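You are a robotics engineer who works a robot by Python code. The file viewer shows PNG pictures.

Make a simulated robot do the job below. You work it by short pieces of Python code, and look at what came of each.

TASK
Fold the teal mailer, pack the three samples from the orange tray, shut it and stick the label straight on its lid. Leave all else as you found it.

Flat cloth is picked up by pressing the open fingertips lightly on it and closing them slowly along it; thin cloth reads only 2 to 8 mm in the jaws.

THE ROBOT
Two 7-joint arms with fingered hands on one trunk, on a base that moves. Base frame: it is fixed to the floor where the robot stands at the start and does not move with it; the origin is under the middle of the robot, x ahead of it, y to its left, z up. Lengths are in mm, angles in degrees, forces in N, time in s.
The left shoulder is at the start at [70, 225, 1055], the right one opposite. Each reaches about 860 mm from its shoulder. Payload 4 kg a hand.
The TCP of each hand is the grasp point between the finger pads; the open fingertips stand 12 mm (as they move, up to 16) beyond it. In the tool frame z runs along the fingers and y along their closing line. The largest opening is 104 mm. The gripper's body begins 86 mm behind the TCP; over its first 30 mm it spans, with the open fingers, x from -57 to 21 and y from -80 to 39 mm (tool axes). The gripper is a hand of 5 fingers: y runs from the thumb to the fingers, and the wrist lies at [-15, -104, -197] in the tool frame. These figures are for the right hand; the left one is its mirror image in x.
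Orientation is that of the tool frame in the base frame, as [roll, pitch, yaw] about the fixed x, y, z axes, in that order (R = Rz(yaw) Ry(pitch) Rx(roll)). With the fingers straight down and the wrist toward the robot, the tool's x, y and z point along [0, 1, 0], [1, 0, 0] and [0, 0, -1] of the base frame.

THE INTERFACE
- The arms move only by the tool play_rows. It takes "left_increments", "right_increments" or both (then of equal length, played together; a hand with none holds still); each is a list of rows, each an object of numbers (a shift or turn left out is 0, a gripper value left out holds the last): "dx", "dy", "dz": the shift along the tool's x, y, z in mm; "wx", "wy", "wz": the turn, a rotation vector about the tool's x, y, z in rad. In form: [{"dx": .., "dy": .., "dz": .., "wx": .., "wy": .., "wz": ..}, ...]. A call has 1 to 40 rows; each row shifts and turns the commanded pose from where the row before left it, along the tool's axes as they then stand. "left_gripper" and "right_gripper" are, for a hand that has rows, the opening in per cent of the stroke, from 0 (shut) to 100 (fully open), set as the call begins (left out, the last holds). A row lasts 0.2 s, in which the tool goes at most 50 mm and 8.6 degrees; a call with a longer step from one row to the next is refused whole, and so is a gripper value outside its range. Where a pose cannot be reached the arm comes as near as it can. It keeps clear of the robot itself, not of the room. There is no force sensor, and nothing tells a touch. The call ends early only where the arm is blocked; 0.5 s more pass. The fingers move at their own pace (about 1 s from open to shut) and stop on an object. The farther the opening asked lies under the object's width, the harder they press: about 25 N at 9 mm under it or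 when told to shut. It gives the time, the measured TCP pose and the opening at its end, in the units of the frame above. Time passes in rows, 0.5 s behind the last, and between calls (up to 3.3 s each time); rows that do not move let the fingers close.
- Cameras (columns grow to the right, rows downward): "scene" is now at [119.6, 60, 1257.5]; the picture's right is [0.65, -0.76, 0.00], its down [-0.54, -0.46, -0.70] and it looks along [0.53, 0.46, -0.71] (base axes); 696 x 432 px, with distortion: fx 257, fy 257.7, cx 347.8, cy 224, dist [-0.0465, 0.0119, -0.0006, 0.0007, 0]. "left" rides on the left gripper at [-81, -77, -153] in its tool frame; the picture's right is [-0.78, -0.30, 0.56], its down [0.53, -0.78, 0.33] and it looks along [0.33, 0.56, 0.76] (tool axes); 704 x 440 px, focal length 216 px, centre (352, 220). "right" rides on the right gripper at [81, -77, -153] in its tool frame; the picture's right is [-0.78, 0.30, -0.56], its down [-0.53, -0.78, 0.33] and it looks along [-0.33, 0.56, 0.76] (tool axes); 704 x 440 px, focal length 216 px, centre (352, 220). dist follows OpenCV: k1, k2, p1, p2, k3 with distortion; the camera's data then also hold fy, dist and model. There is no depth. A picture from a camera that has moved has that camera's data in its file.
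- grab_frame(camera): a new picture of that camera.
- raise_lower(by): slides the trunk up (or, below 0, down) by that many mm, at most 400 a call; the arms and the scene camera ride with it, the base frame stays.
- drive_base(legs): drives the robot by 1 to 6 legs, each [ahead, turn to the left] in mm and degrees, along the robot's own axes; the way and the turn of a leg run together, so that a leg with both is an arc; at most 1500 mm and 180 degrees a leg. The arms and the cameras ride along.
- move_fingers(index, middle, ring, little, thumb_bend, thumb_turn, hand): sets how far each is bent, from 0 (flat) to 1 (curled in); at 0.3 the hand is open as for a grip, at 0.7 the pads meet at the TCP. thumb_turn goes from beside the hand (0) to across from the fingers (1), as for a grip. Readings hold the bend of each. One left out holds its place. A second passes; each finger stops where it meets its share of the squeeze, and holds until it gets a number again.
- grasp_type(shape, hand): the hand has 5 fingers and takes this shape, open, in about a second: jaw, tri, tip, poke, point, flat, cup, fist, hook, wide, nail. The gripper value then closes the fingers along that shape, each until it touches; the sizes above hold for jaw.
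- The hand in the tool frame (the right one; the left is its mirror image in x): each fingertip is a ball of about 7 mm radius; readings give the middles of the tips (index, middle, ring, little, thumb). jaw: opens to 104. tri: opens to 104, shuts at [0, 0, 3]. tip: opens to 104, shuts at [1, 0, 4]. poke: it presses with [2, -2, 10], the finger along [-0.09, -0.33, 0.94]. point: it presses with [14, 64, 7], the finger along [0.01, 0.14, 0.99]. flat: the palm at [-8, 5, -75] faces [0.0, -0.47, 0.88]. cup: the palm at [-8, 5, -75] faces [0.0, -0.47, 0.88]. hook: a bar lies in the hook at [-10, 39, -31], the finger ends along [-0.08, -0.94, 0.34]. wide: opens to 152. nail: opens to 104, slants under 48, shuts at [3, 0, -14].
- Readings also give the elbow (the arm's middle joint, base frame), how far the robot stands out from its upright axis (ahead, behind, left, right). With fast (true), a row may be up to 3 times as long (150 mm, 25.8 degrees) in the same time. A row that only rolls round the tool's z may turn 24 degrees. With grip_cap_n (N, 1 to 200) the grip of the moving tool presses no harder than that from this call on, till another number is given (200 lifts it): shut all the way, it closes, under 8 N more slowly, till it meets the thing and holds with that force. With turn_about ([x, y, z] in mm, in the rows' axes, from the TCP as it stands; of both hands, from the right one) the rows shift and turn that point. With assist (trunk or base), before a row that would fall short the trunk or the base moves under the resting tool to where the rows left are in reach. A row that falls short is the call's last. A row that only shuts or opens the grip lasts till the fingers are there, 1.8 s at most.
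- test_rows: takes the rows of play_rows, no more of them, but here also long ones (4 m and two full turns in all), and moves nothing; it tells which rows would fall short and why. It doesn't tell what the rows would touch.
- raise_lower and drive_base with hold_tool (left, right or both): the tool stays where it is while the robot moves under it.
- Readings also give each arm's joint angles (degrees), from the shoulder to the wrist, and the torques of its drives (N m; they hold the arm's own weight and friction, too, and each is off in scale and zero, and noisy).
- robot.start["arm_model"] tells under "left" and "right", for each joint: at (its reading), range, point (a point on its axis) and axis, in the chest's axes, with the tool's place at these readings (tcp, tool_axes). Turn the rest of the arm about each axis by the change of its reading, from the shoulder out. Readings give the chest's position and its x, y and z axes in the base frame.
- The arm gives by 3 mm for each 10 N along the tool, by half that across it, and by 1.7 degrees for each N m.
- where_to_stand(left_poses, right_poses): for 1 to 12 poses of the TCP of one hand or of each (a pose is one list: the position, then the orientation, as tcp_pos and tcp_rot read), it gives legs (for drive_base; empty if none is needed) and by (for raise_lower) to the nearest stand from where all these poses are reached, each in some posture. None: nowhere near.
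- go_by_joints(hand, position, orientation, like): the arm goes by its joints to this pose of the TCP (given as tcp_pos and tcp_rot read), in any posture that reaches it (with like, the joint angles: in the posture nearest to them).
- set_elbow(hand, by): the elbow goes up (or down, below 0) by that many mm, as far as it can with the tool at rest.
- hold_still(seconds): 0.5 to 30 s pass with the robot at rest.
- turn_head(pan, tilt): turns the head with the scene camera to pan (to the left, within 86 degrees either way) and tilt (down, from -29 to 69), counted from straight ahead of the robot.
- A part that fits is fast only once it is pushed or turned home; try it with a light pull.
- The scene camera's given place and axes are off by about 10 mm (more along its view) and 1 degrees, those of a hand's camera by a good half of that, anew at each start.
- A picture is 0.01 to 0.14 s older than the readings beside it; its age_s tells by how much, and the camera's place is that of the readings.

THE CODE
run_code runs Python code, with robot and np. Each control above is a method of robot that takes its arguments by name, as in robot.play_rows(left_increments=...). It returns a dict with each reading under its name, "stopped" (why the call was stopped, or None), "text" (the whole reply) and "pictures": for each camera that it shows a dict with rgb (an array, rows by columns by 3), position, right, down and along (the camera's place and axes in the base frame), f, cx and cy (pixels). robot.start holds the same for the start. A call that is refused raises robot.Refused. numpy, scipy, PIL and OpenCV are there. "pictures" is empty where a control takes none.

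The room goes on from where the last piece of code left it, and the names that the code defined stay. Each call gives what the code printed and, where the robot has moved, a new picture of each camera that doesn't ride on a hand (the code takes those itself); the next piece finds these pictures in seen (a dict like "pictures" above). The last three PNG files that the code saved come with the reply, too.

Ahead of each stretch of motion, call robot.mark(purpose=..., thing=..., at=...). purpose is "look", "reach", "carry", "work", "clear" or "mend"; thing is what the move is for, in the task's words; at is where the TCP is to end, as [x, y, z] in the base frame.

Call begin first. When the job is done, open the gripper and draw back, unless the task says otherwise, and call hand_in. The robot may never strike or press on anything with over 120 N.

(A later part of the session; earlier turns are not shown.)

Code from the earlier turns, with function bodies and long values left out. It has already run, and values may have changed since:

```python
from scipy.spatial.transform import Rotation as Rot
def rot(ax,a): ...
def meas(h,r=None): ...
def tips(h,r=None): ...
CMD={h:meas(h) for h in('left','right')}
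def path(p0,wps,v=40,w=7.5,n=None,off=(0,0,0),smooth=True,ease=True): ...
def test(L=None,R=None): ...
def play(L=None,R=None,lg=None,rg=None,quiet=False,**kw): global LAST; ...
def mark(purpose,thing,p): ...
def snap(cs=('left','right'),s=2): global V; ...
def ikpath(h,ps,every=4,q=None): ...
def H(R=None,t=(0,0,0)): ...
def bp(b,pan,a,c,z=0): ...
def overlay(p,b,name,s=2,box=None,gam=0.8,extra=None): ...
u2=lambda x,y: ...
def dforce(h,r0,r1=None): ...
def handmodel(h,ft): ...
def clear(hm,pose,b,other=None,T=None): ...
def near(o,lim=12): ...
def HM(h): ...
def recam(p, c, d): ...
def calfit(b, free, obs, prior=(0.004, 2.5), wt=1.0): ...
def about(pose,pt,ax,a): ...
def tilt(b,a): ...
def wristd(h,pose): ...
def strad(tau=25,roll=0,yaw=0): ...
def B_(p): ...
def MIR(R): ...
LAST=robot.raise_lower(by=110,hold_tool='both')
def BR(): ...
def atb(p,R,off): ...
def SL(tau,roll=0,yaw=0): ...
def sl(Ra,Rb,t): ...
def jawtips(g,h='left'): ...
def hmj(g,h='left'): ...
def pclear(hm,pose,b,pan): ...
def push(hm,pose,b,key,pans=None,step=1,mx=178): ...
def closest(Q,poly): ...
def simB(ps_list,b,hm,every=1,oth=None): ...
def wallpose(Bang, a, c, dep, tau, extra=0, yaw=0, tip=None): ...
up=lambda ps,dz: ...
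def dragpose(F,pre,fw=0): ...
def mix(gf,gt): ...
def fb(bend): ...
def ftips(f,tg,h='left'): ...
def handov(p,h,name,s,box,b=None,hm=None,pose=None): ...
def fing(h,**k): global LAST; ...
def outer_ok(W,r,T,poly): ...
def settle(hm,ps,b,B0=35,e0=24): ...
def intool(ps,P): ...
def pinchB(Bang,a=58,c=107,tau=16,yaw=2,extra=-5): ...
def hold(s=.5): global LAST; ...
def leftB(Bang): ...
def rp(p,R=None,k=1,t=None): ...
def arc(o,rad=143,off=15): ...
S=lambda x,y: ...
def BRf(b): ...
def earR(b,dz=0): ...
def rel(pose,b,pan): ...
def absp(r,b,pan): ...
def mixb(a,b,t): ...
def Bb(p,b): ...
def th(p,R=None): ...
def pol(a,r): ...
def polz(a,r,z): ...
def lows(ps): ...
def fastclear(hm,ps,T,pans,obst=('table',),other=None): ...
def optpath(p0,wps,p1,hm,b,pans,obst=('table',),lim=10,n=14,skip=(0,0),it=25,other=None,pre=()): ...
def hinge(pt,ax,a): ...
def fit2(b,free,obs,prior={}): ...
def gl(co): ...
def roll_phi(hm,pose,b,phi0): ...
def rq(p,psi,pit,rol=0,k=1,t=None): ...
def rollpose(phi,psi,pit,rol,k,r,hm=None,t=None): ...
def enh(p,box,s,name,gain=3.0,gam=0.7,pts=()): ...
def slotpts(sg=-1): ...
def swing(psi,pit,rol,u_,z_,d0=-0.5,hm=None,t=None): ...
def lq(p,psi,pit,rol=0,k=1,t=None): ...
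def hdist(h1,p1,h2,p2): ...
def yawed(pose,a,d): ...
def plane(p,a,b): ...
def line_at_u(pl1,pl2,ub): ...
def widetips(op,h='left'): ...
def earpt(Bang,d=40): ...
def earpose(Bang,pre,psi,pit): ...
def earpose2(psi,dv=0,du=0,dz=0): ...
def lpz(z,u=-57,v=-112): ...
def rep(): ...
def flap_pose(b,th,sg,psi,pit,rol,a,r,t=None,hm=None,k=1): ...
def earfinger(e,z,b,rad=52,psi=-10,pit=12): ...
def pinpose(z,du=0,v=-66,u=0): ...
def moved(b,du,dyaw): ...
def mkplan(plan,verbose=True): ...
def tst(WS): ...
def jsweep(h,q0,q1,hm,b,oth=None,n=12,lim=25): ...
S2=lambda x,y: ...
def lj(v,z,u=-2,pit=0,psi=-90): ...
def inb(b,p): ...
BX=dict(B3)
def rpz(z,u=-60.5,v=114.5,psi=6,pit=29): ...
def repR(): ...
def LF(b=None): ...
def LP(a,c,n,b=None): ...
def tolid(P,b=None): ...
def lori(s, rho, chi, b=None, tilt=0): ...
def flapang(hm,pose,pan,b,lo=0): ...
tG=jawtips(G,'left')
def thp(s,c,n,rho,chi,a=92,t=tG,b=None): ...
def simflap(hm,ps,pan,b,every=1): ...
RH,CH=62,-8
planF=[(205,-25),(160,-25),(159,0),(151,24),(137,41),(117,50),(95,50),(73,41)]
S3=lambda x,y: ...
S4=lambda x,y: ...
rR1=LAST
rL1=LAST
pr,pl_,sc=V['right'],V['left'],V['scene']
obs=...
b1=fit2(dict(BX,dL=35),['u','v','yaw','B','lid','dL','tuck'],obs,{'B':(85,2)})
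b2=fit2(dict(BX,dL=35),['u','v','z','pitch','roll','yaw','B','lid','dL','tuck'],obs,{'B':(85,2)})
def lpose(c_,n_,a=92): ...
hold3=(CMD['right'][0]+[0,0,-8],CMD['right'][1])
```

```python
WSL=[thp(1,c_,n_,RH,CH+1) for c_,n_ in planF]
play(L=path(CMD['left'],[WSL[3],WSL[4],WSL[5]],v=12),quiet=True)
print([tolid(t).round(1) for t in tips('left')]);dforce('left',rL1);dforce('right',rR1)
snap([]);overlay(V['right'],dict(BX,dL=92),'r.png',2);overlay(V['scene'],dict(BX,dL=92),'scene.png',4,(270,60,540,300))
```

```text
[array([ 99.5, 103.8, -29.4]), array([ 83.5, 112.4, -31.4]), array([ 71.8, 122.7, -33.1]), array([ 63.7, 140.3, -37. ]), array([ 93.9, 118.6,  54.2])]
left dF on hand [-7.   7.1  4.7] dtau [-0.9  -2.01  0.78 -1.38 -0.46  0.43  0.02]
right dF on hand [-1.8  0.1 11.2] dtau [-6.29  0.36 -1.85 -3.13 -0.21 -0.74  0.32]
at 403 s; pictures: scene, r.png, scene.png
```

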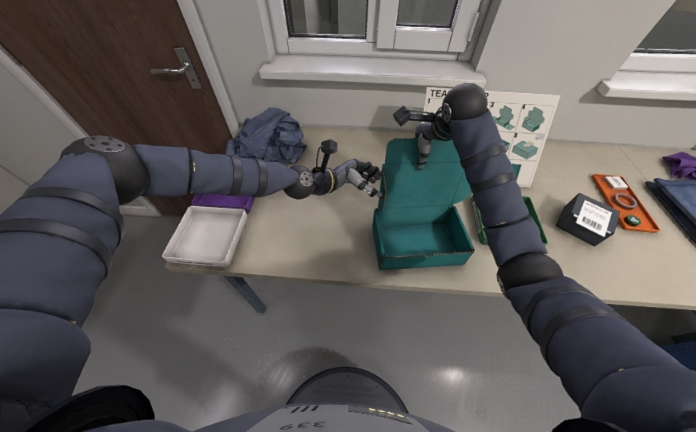

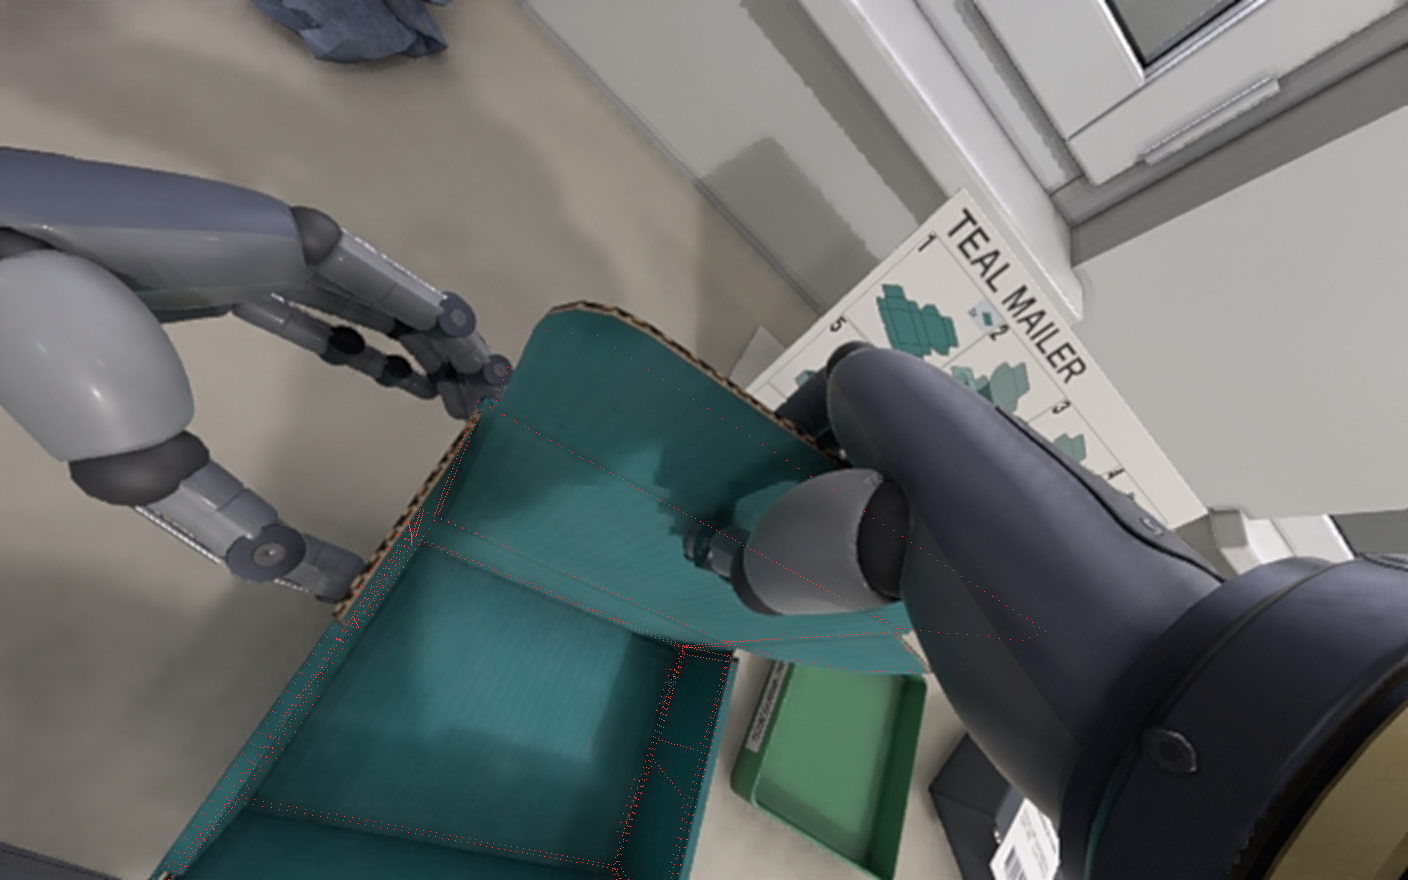

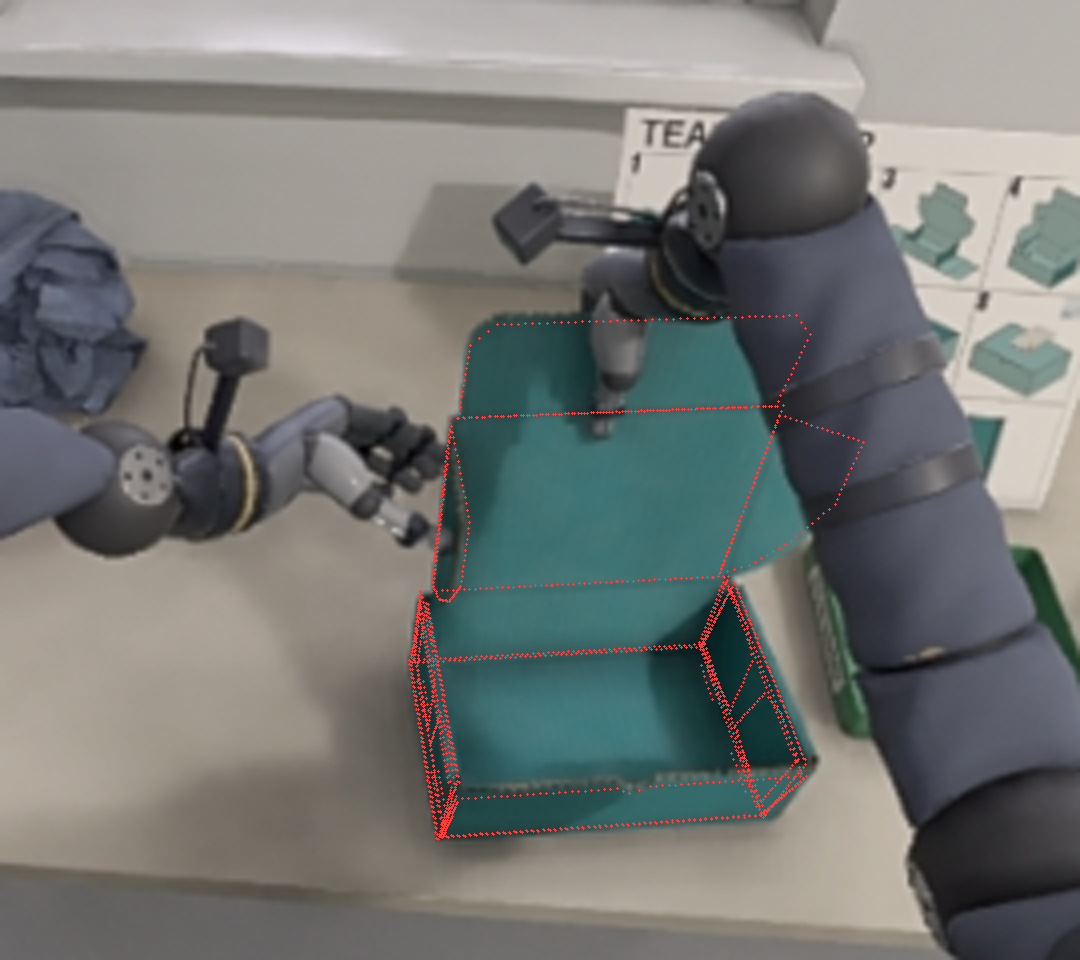

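```python
WE=[thp(1,96,47,RH,CH+3),thp(1,72,38,RH,CH+6)]
play(L=path(CMD['left'],WE,v=12),quiet=True)
print([tolid(t).round(1) for t in tips('left')],tolid(meas('left')[0]).round(1));dforce('left',rL1);dforce('right',rR1)
snap([]);overlay(V['right'],dict(BX,dL=148),'r.png',2)
```

```text
[array([100.4,  65.7, -41.8]), array([ 84.5,  74.5, -42.8]), array([ 72.9,  85. , -43.6]), array([ 64.8, 103. , -45.8]), array([95.6, 72.8, 39.5])] [96.9 73.7 -1.3]
left dF on hand [-9.5  8.2  4.2] dtau [ 0.63 -2.01  0.47 -2.36 -0.52  0.86  0.06]
right dF on hand [-0.5 -0.1 10.3] dtau [-5.97  0.3  -1.73 -3.14  0.09 -0.87  0.26]
at 404 s; pictures: scene, r.png
```

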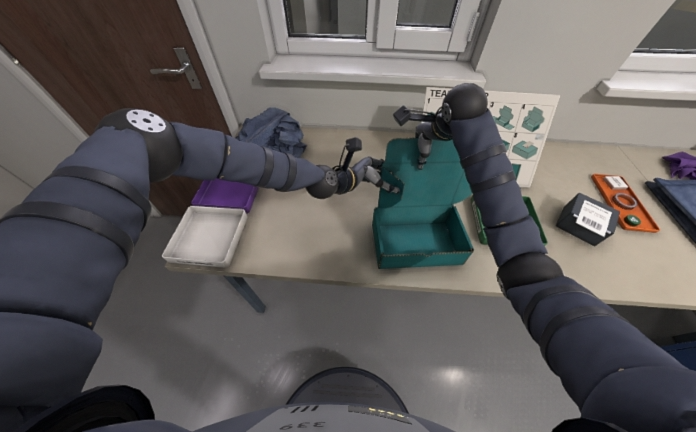

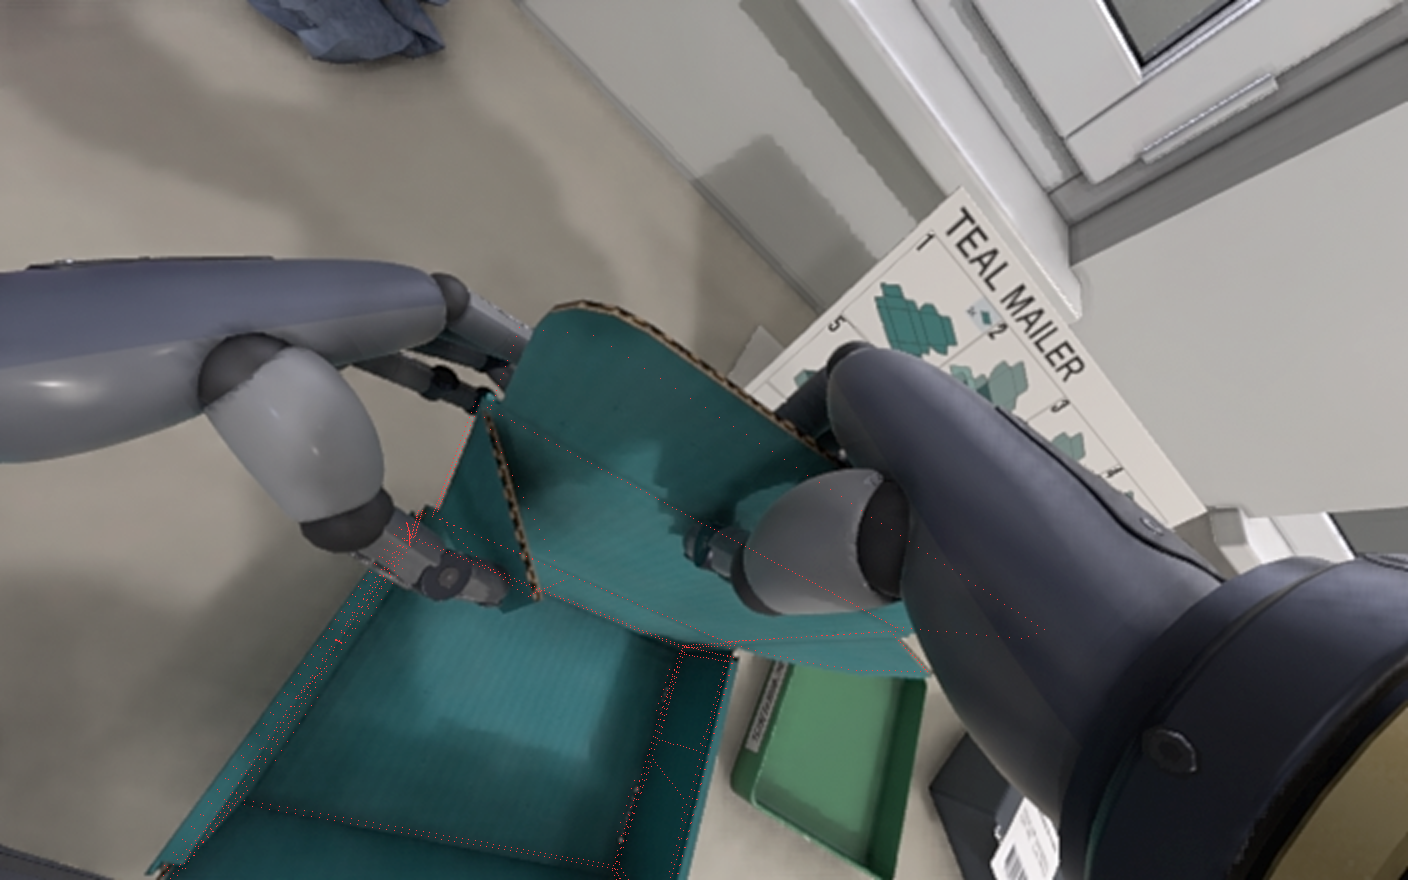

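```python
play(L=[CMD['left']]*3,lg=0,grip_cap_n=200,quiet=True)
print(LAST['left_opening'],LAST['left_bend'],[tolid(t).round(1) for t in tips('left')],tolid(meas('left')[0]).round(1));dforce('left',rL1);dforce('right',rR1)
snap([]);overlay(V['right'],dict(BX,dL=170),'r.png',2);overlay(V['scene'],dict(BX,dL=170),'scene.png',4,(270,60,540,300))
```

```text
2.8 [0.7, 0.71, 0.72, 0.69, 0.62, 1.0] [array([98.7, 66.5, -8.8]), array([83.4, 75.8, -7.2]), array([73.5, 88.4, -9.5]), array([ 64.1, 103.6, -16.9]), array([96.4, 72.6,  8.8])] [96.1 73.  -5.2]
left dF on hand [-3.4  7.8  3. ] dtau [-0.55 -3.54  0.87 -0.61 -0.94 -0.35  0.02]
right dF on hand [-7.1 -0.7  3.5] dtau [-0.24 -0.09 -0.35 -0.89 -0.66  1.    0.27]
at 407 s; pictures: scene, r.png, scene.png
```

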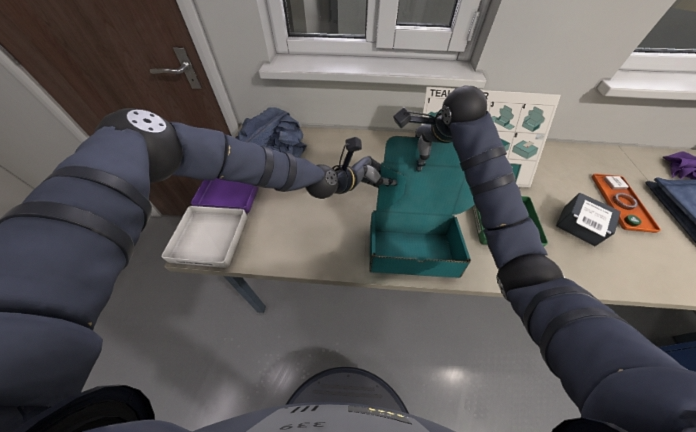

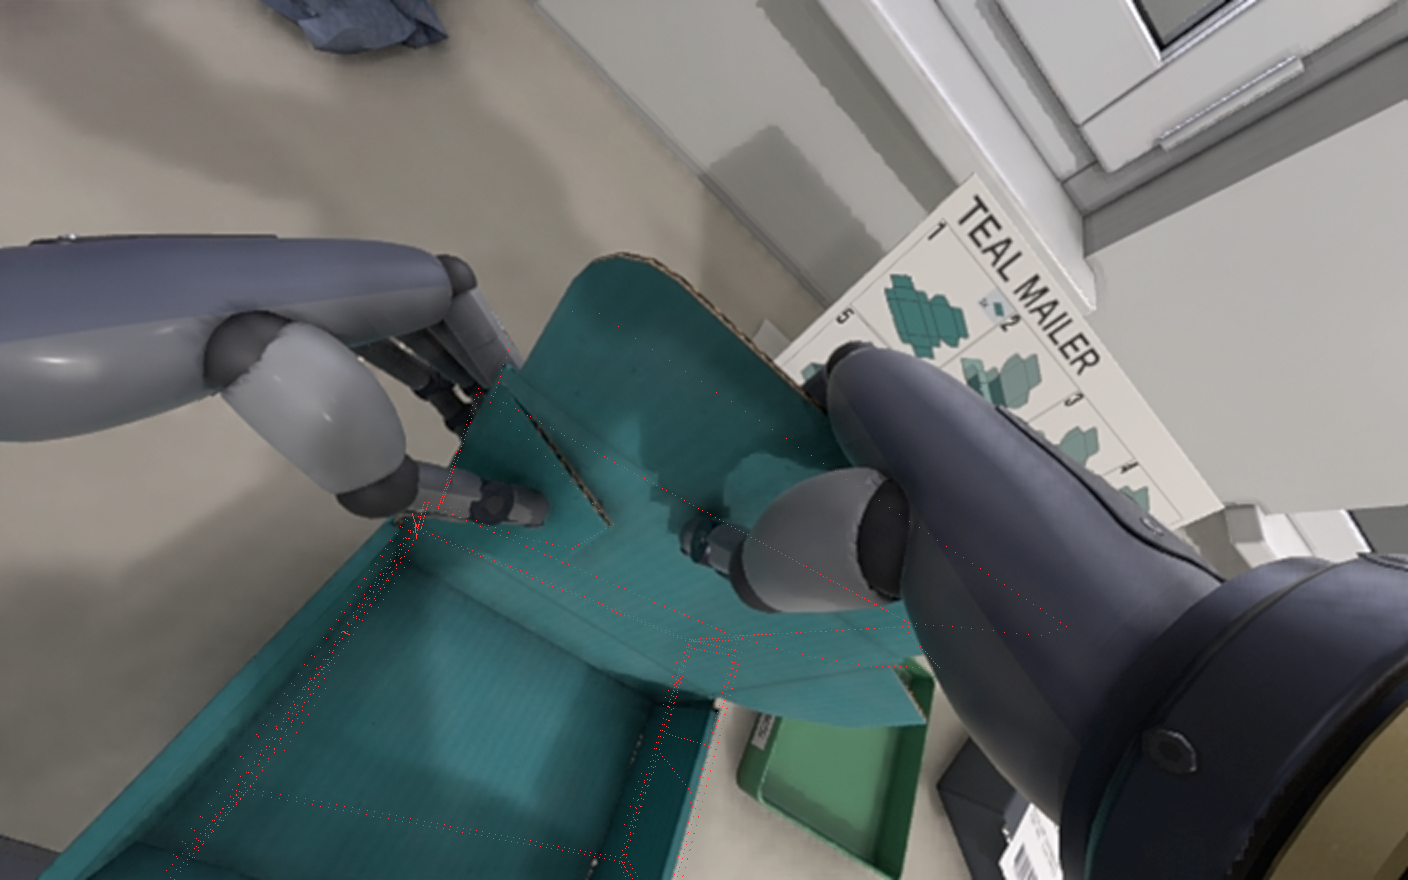

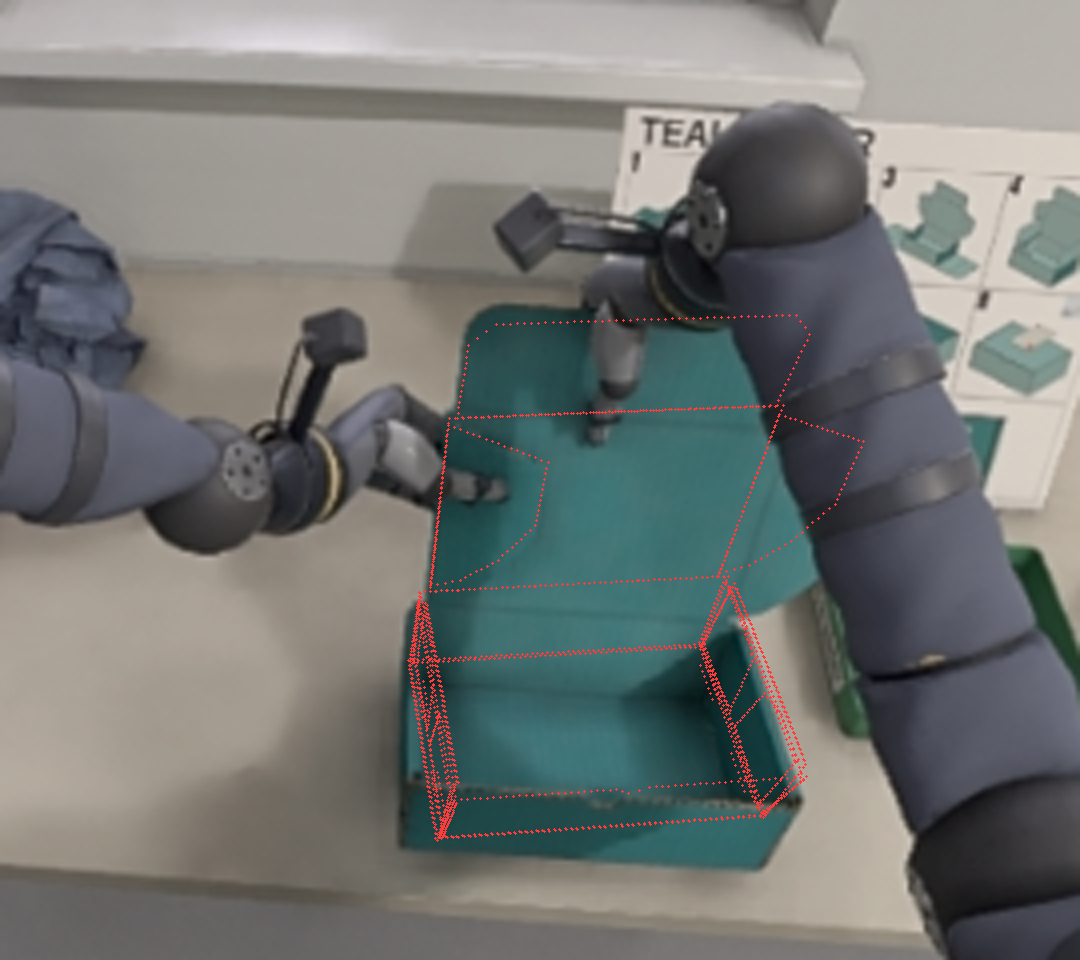

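```python
pr,pl_,sc=V['right'],V['left'],V['scene']
overlay(pl_,None,'l.png',2)
obs=[(pr,'tuck',372,90,-1.5,u2(640,256)),(pr,'dL',271,176,1.5,u2(610,525)),(pr,'lid',302,109,-1.5,u2(505,366)),(pr,'oL',77,197,-1.5,u2(394,520)),(pr,'oR',77,-197,-1.5,u2(722,706)),(pr,'dR',271,-176,-1.5,u2(924,721)),(pr,'base',76,111,0,u2(400,562)),(pr,'base',76,-111,0,u2(648,699)),
(sc,'lid',302,109,0,S4(447,402)),(sc,'base',-78,120,-2,S4(400,849)),(sc,'base',-78,-118,-2,S4(762,869)),(sc,'F',-152,-117,-1.5,S4(799,802)),(sc,'F',-152,117,-1.5,S4(405,781)),(sc,'base',76,-111,0,S4(708,697)),(sc,'tuck',372,90,-1.5,S4(490,305))]
b1=fit2(dict(BX,dL=175),['u','v','yaw','B','lid','tuck'],obs,{'B':(83,2)})
b2=fit2(dict(BX,dL=175),['u','v','z','pitch','roll','yaw','B','lid','tuck'],obs,{'B':(83,2)})
for b_ in(b1,b2): print([tolid(t,b_).round(1) for t in tips('left')],[tolid(t,b_).round(1) for t in tips('right')], [bp(b_,'base',x,y,0).round(1) for x in(-77,77) for y in (120,-120)])
overlay(sc,b2,'scene.png',4,(270,60,540,300));overlay(pr,b2,'r.png',2)
```

```text
{'u': -4.7, 'v': -235.9, 'yaw': 1.4, 'B': 85.5, 'lid': -14.1, 'tuck': 4.8} res [4.4 4.4 3.1 5.  3.4 0.8 9.2 9.3 2.9 1.8 5.6 9.5 9.6 4.  0.8]
{'u': -14.7, 'v': -235.9, 'z': 15.7, 'pitch': -11.7, 'roll': -0.5, 'yaw': 0.8, 'B': 87.0, 'lid': -3.3, 'tuck': 3.8} res [2.5 5.2 2.8 0.7 1.3 1.2 2.  4.  3.2 0.6 1.1 0.4 2.5 2.1 1.3]
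[array([104.9,  66.8, -11.2]), array([ 89.2,  75.5, -11.3]), array([ 79.4,  88.2, -13.9]), array([ 71. , 104. , -21.2]), array([99.2, 70.6,  6.3])] [array([143.4,  19. , -10. ]), array([143.7,   2.3,  -9.7]), array([147.2, -14.9,  -9.7]), array([158.2, -29.8,  -8.2]), array([140.7,  12.4,   1.5])] [array([ -84.6, -117.8,   -1. ]), array([ -78.7, -357.7,   -1. ]), array([  69.3, -114.1,   -1. ]), array([  75.2, -354. ,   -1. ])]
[array([105.7,  66.4,  -9.7]), array([90. , 75.2, -9.7]), array([ 80.3,  87.9, -12. ]), array([ 71.9, 103.9, -19. ]), array([100.2,  70.1,   7.8])] [array([143.9,  18.4,  -9.5]), array([144.2,   1.7,  -9.4]), array([147.5, -15.5,  -9.6]), array([158.5, -30.5,  -8.4]), array([141.3,  11.7,   2. ])] [array([ -92. , -117. ,   30.3]), array([ -88.2, -356.9,   32.3]), array([  58.8, -114.9,   -0.9]), array([  62.6, -354.8,    1.1])]
at 407 s; pictures: l.png, scene.png, r.png
```

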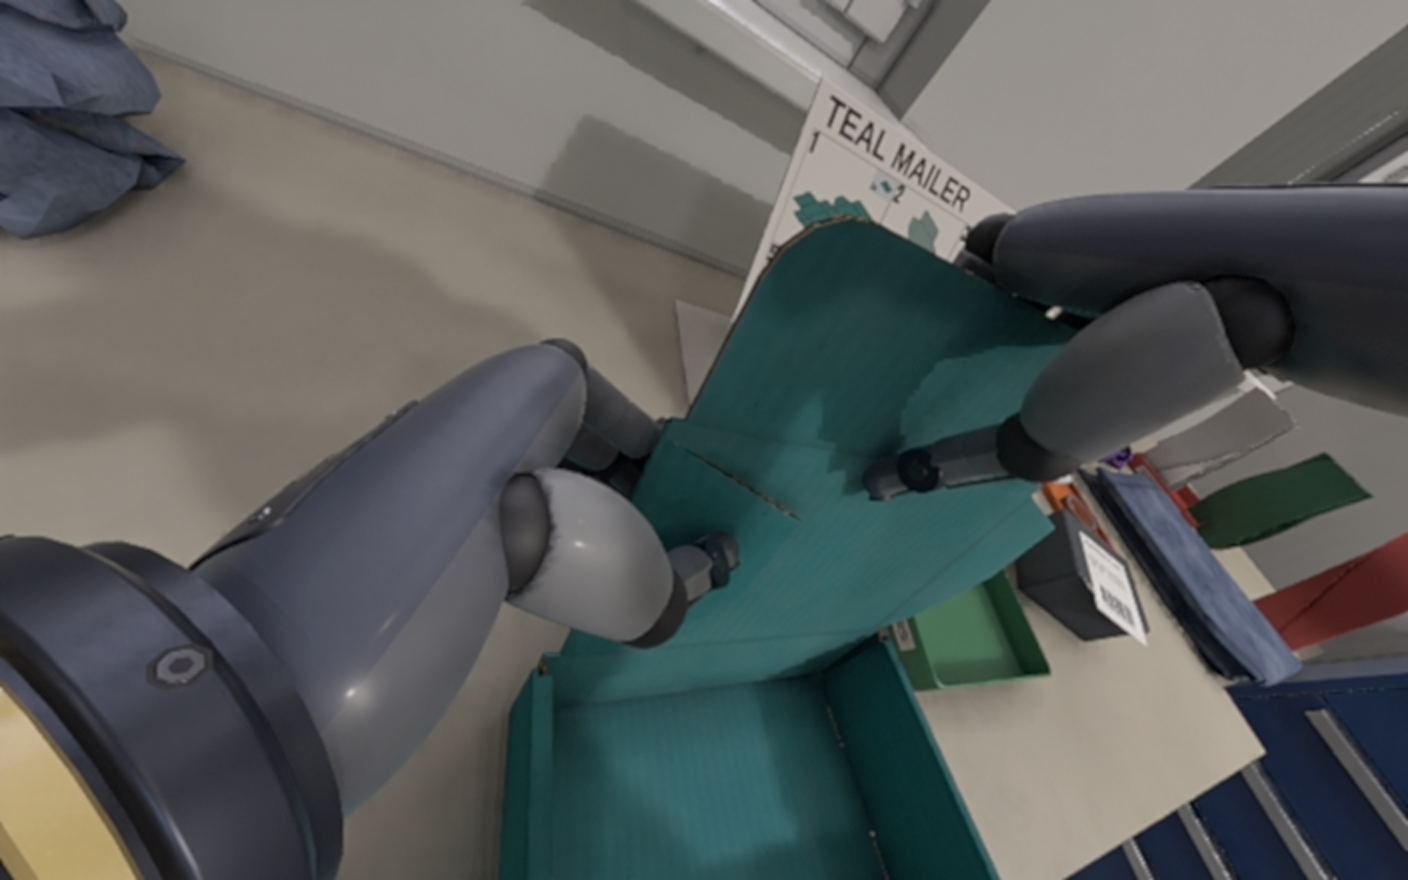

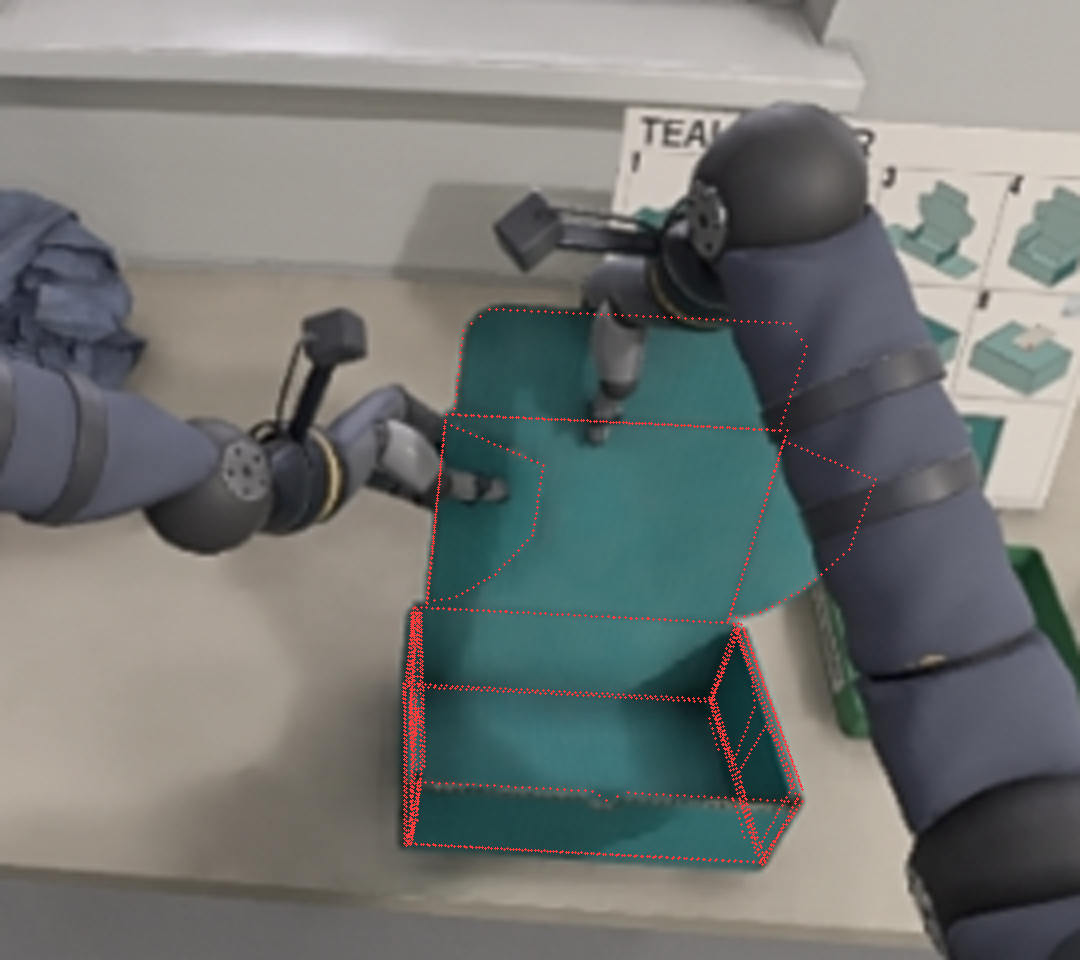

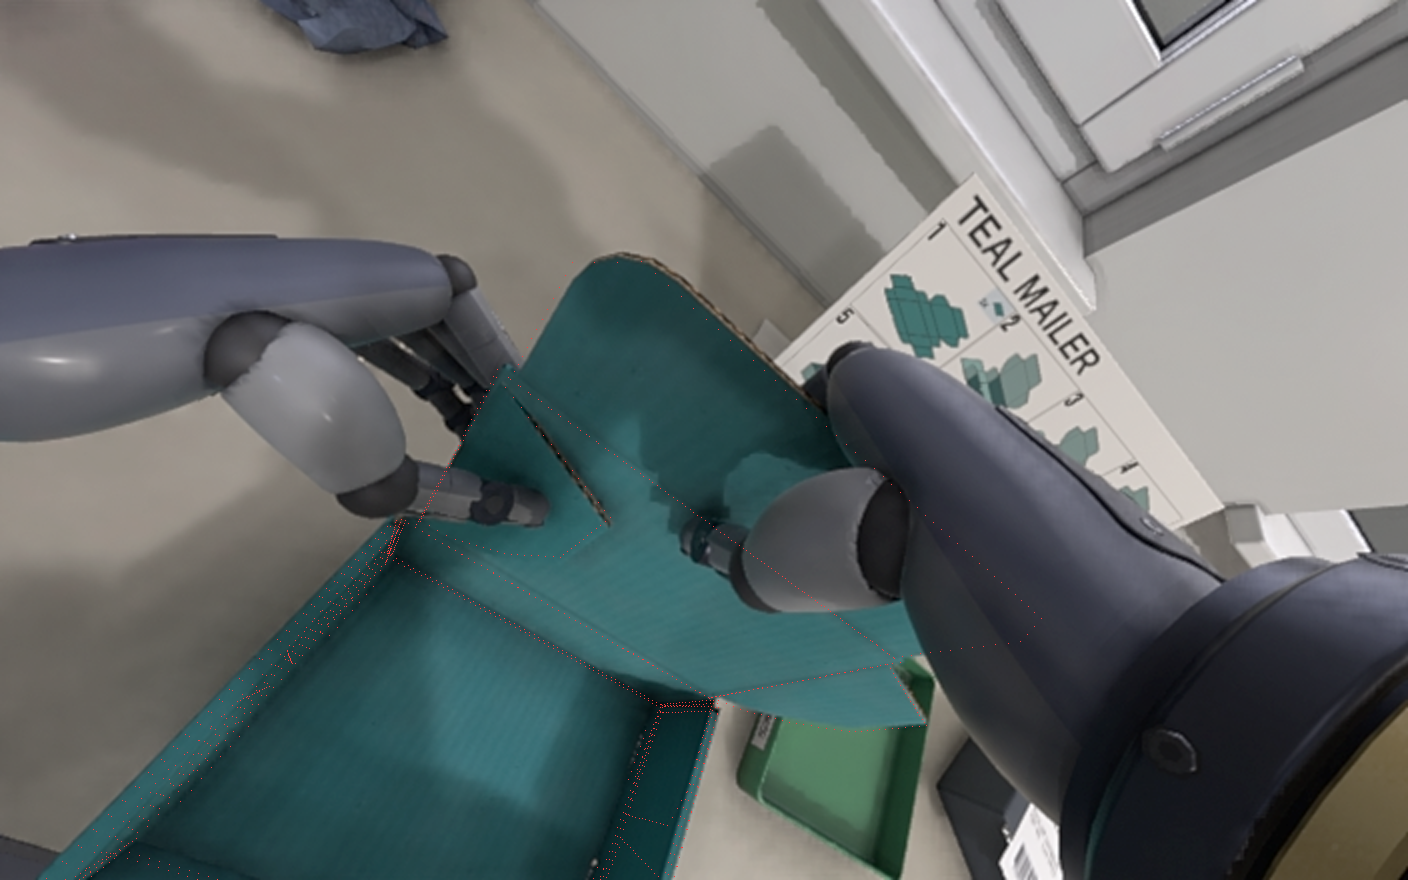

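```python
BX=dict(b2);BX['dL']=177
BT=dict(BX,u=24.,v=-238.,z=-1.,pitch=0.,roll=0.,yaw=1.5,B=88.5,lid=0.,tuck=3)
def lidT(b):
    o_,R_=LF(b);return H(R_,o_)
def moveT(T,pose): return (T[:3,:3]@pose[0]+T[:3,3],T[:3,:3]@pose[1])
Td=lidT(BT)@np.linalg.inv(lidT(BX))
print('err L',meas('left')[0]-CMD['left'][0],'err R',meas('right')[0]-CMD['right'][0])
gL=moveT(Td,CMD['left']);gR=moveT(Td,CMD['right'])
print(CMD['left'][0].round(1),gL[0].round(1),CMD['right'][0].round(1),gR[0].round(1))
piv=meas('left')[0];pe=Td[:3,:3]@piv+Td[:3,3];rv=Rot.from_matrix(Td[:3,:3]).as_rotvec()
def Ts(s,dz):
    R_=Rot.from_rotvec(rv*s).as_matrix();p_=piv+(pe-piv)*s+[0,0,dz];return H(R_,p_-R_@piv)
SS=[(0.1,5),(0.3,7),(0.55,7),(0.8,6),(0.95,3),(1,0)]
for s_,dz in SS:
    T_=Ts(s_,dz);print(s_,[(T_[:3,:3]@bp(BX,'base',x,0,0)+T_[:3,3]).round(1) for x in(-77,77)])
PL=[moveT(Ts(*k),CMD['left']) for k in SS];PR=[moveT(Ts(*k),CMD['right']) for k in SS]
ikpath('left',PL,every=2);ikpath('right',PR,every=2);test(L=PL,R=PR)
```

```text
err L [1.65756377 0.10666714 2.54075815] err R [0.06244195 1.2527346  0.3873419 ]
[ 112.2 -160.3  165.6] [ 106.7 -163.5  173.3] [ 125.9 -221.   210.3] [ 107.9 -224.7  219.3]
0.1 [array([ -86.6, -237.3,   31.2]), array([  65. , -235. ,    4.3])]
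0.3 [array([ -79.2, -238. ,   23.3]), array([  73.8, -235.2,    5.2])]
0.55 [array([ -68.9, -238.7,   11.8]), array([  84.9, -235.5,    4.7])]
0.8 [array([ -57.7, -239.4,    0. ]), array([  96.2, -235.7,    4.1])]
0.95 [array([ -50.6, -239.8,   -8.9]), array([ 103. , -235.8,    1.7])]
1 [array([ -48.2, -239.9,  -13.8]), array([ 105.3, -235.9,   -1. ])]
0 [  89.   13. -129.   79.  151.   19.   33.] 0.0 elbow [-137.  215.  450.]
2 [  86.   15. -126.   81.  149.   26.   26.] 0.0 elbow [-140.  224.  436.]
4 [  79.   18. -118.   82.  146.   29.   16.] 0.0 elbow [-149.  237.  403.]
5 [  77.   18. -115.   81.  145.   29.   13.] 0.0 elbow [-153.  241.  390.]
0 [ 47.  15. -27.  88.  21. -92.  22.] 0.0 elbow [-203. -376.  263.]
2 [ 43.  20. -30.  97.  21. -87.  26.] 0.0 elbow [-221. -402.  254.]
4 [ 39.  24. -31. 103.  18. -81.  30.] 0.0 elbow [-240. -422.  244.]
5 [ 39.  25. -32. 104.  17. -80.  31.] 0.0 elbow [-243. -427.  244.]
6 rows: every row is in reach
left fingertips at the last pose, as now bent (base frame): [[732.0, 244.0, 965.0], [730.0, 252.0, 948.0], [728.0, 264.0, 939.0], [729.0, 283.0, 931.0], [715.0, 241.0, 960.0]]
right fingertips at the last pose, as now bent (base frame): [[751.0, 199.0, 1003.0], [756.0, 183.0, 1004.0], [761.0, 167.0, 1007.0], [765.0, 153.0, 1019.0], [741.0, 189.0, 1002.0]]
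at 407 s; pictures: scene
```

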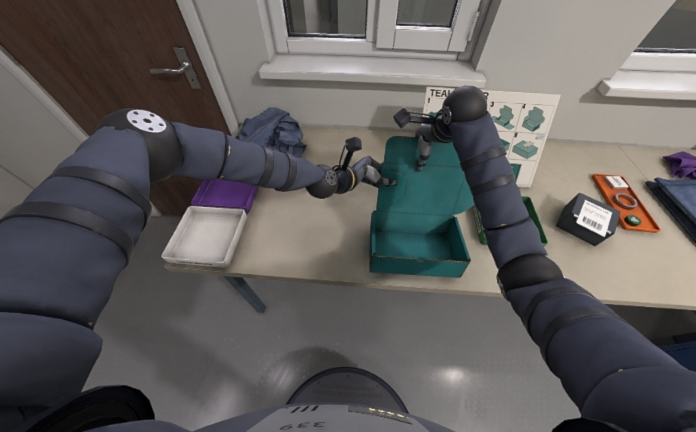

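```python
mark('mend','teal mailer: set it flat again',PL[-1][0])
play(L=PL,R=PR)
dforce('left',rL1);dforce('right',rR1)
BX=dict(BT)
print([tolid(t).round(1) for t in tips('left')],[tolid(t).round(1) for t in tips('right')])
snap([]);overlay(V['right'],BX,'r.png',2);overlay(V['scene'],BX,'scene.png',4,(270,60,540,300))
```

```text
t 409.0 rows 6 chest z 1257.7
left tcp [ 108.3 -163.1  175.1] err [1.7 0.4 1.8] rot err [-0.3  0.1 -0.3] open 3.0 jaw elbow [-143.  222.  421.]
   tips [[111.2, -168.9, 178.7], [112.1, -161.6, 163.8], [112.3, -148.6, 152.2], [119.9, -131.4, 144.1], [94.5, -165.5, 172.2]]
   q [83.0, 15.2, -125.0, 80.9, 141.7, 32.4, 25.4] tau [19.51, -2.95, 5.78, 1.25, -1.11, 0.69, -0.01]
right tcp [ 107.5 -224.3  220.1] err [-0.4  0.4  0.8] rot err [0.  0.4 0.6] open 0.0 jaw elbow [-248. -393.  224.]
   tips [[111.9, -215.5, 217.1], [113.7, -234.8, 218.3], [114.4, -252.0, 221.6], [112.7, -267.0, 233.2], [102.1, -225.1, 215.7]]
   q [35.3, 18.2, -24.7, 103.3, 13.6, -82.0, 23.0] tau [13.22, 1.93, 3.33, 4.14, -0.75, 1.34, 0.33]
left dF on hand [-0.4  5.1 -0.4] dtau [-1.38 -3.03  0.89 -0.15 -1.39  0.2   0.11]
right dF on hand [-7.7 -1.2  6.2] dtau [-3.27  0.72 -0.81 -0.8  -0.41  0.69  0.24]
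[array([105. ,  66.8,  -9.2]), array([ 90.1,  74. , -10.7]), array([ 78.5,  87. , -11.5]), array([ 70.7, 104. , -19.9]), array([98. , 70.7,  7.2])] [array([143.3,  20.2,  -7.7]), array([144.6,   0.9,  -9. ]), array([147.9, -16.3,  -9.1]), array([159.4, -31.3,  -6.8]), array([141.7,  10.9,   2.3])]
at 409 s; pictures: scene, r.png, scene.png
```

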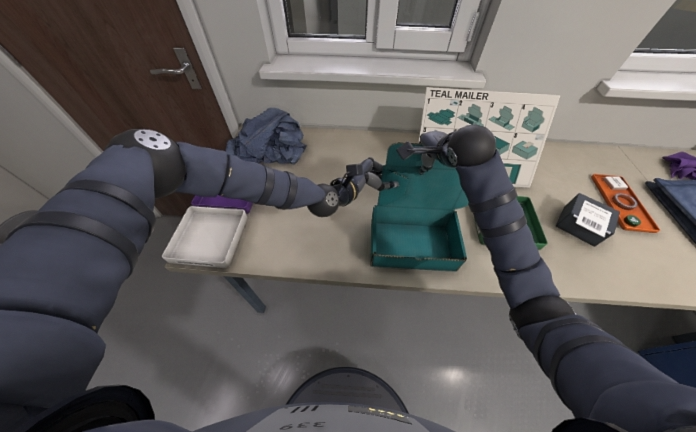

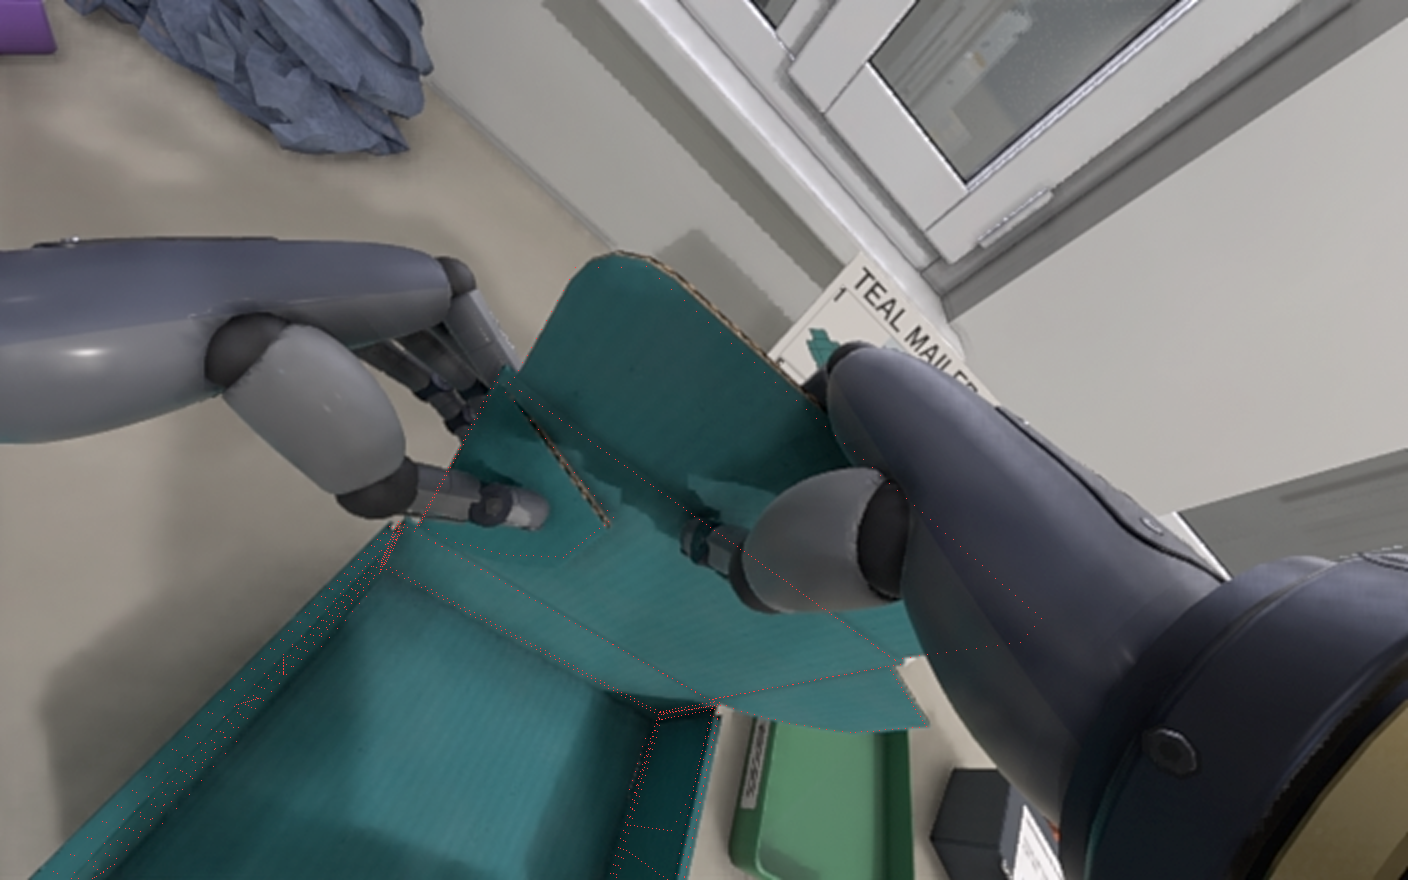

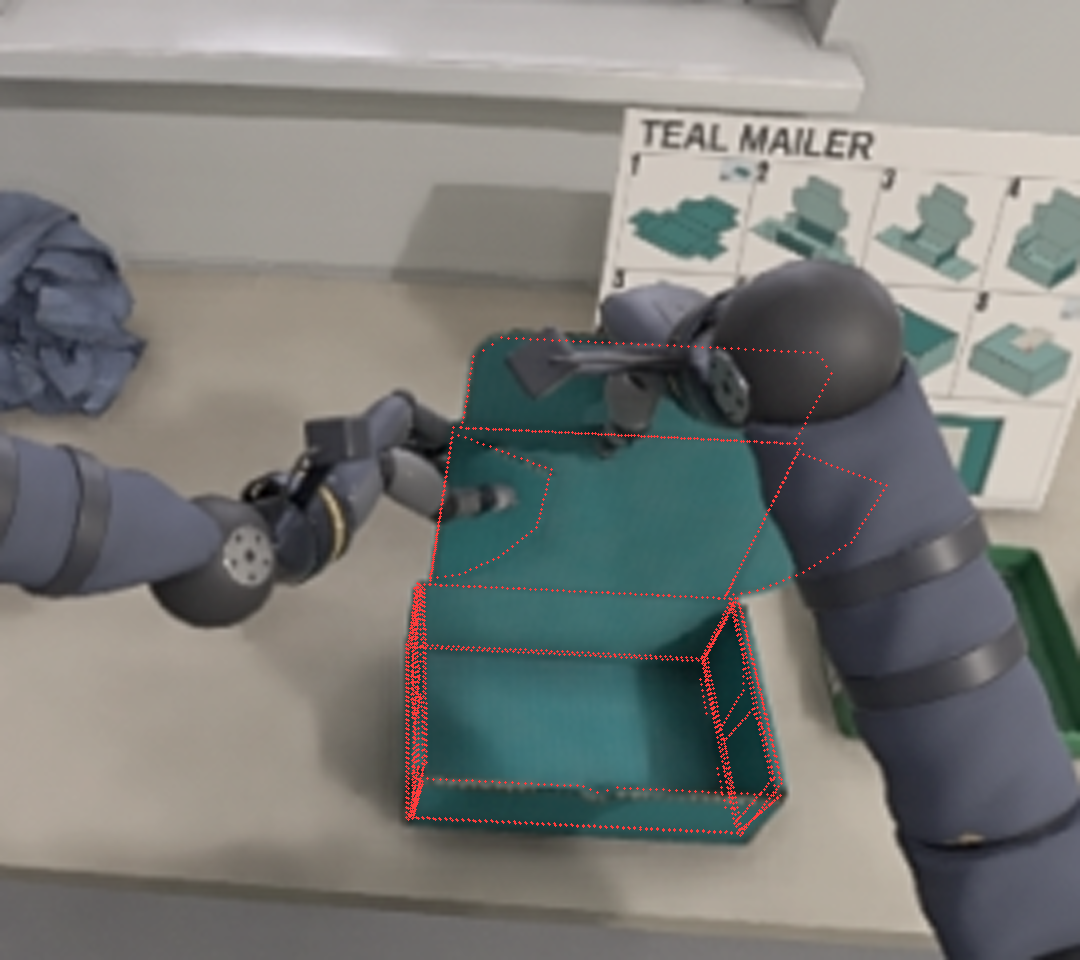

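```python
BX.update(u=22.5,B=87.5)
tR50=jawtips(50,'right');hR50=handmodel('right',tR50)
def tkp(phi,d,c_,pit,k=1,t=tR50,b=None,gap=10):
    p_=np.radians(phi);R_=lori(-1,0,0,b)@rot('x',0)
    R_=LF(b)[1]@rot('y',pit)@LF(b)[1].T@R_
    return (LP(149+d*np.cos(p_)+gap*np.sin(p_),c_,d*np.sin(p_)-gap*np.cos(p_),b)-R_@t[k],R_)
print(CMD['right'][1].round(2),tkp(0,50,0,10)[1].round(2),tkp(0,50,0,-10)[1].round(2))
```

```text
[[-0.1   0.97  0.21]
 [ 0.99  0.1   0.01]
 [-0.01  0.21 -0.98]] [[-0.03  0.98 -0.22]
 [ 1.    0.03 -0.01]
 [-0.   -0.22 -0.98]] [[-0.03  0.99  0.13]
 [ 1.    0.03  0.  ]
 [ 0.    0.13 -0.99]]
at 409 s; pictures: none, as the robot has not moved
```

```python
hL=(HM('left'),meas('left'))
openR=(LP(150,16,-3),CMD['right'][1])
WT=[tkp(-12,50,4,-12),tkp(5,50,4,-12),tkp(35,49,4,-12),tkp(65,48,4,-12),tkp(90,47,4,-10),tkp(108,46,4,-8)]
PT=path(openR,WT,v=9)
lo=0
for i,g in enumerate(PT):
    fa=flapang(hR50,g,'tuck',BX,lo);lo=fa[0]
    if i%2==0 or i==len(PT)-1: print(i,fa,{k:v for k,v in near(clear(hR50,g,dict(BX,tuck=lo),hL),40).items() if k!='tuck'})
ikpath('right',PT,every=5)
```

```text
0 (np.float64(0.0), 'little1', [232.0, -29.0, -15.0], 7.8) {'lid': (22.0, 'thumbT'), 'dL': (38.4, 'thumbT')}
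2 (np.float64(0.0), 'index1', [230.0, 23.0, -25.0], 15.8) {'lid': (27.6, 'thumbT')}
4 (np.float64(0.0), 'littleT', [210.0, -27.0, -22.0], 11.8) {'lid': (39.9, 'middleT')}
6 (np.float64(3.0), 'littleT', [218.0, -28.0, -10.0], 0.4) {}
8 (np.float64(20.0), 'indexT', [199.0, 21.0, -10.0], 0.4) {}
10 (np.float64(39.0), 'middleT', [199.0, 4.0, -10.0], 0.1) {}
12 (np.float64(59.0), 'middleT', [199.0, 4.0, -10.0], 0.3) {}
14 (np.float64(80.0), 'middleT', [198.0, 4.0, -11.0], 0.6) {}
16 (np.float64(102.0), 'middleT', [197.0, 4.0, -11.0], 0.7) {'lid': (31.2, 'middle2')}
17 (np.float64(106.0), 'middleT', [197.0, 4.0, -10.0], 0.3) {'lid': (29.7, 'middle2')}
0 [ 37.  18. -26. 103.  13. -83.  25.] 0.0 elbow [-244. -394.  230.]
5 [ 44.  22. -31. 106.  18. -92.  34.] 0.0 elbow [-221. -413.  261.]
10 [ 45.  31. -39. 116.  23. -94.  45.] 0.0 elbow [-231. -459.  280.]
15 [ 47.  38. -49. 119.  26. -90.  54.] 0.0 elbow [-242. -492.  298.]
17 [ 49.  40. -52. 118.  28. -88.  56.] 0.0 elbow [-240. -497.  307.]
at 409 s; pictures: none, as the robot has not moved
```

```python
rL2=LAST
pressL=up(CMD['left'],-11)
mark('work','teal mailer: crease the tuck flap',WT[-1][0])
play(L=path(CMD['left'],[pressL],n=2),quiet=True);dforce('left',rL2)
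play(R=[CMD['right'],openR]+path(openR,WT[:1],v=22),rg=50,quiet=True);dforce('left',rL2)
rR1=LAST
print([tolid(t).round(1) for t in tips('left')],[tolid(t).round(1) for t in tips('right')],LAST['right_opening'])
snap([]);overlay(V['right'],BX,'r.png',2);overlay(V['scene'],BX,'scene.png',4,(270,60,540,300))
```

```text
left dF on hand [-5.6  3.7 17.7] dtau [-8.36  1.01 -5.02 -1.06  1.   -2.57 -0.86]
left dF on hand [-5.4  3.1 16.9] dtau [-7.62  1.28 -5.02 -1.25  0.96 -2.48 -0.93]
[array([104.4,  66.5,  -5.1]), array([89.1, 75.3, -6.6]), array([77.4, 87. , -8.4]), array([ 69.6, 104. , -16.8]), array([97.7, 70.2, 11.7])] [array([195.2,  21. , -20.4]), array([195.4,   4.7, -21.2]), array([198.7, -12.8, -19.5]), array([212.2, -28.1, -18.1]), array([183.2,  15.1,  44.9])] 50.4
at 413 s; pictures: scene, r.png, scene.png
```

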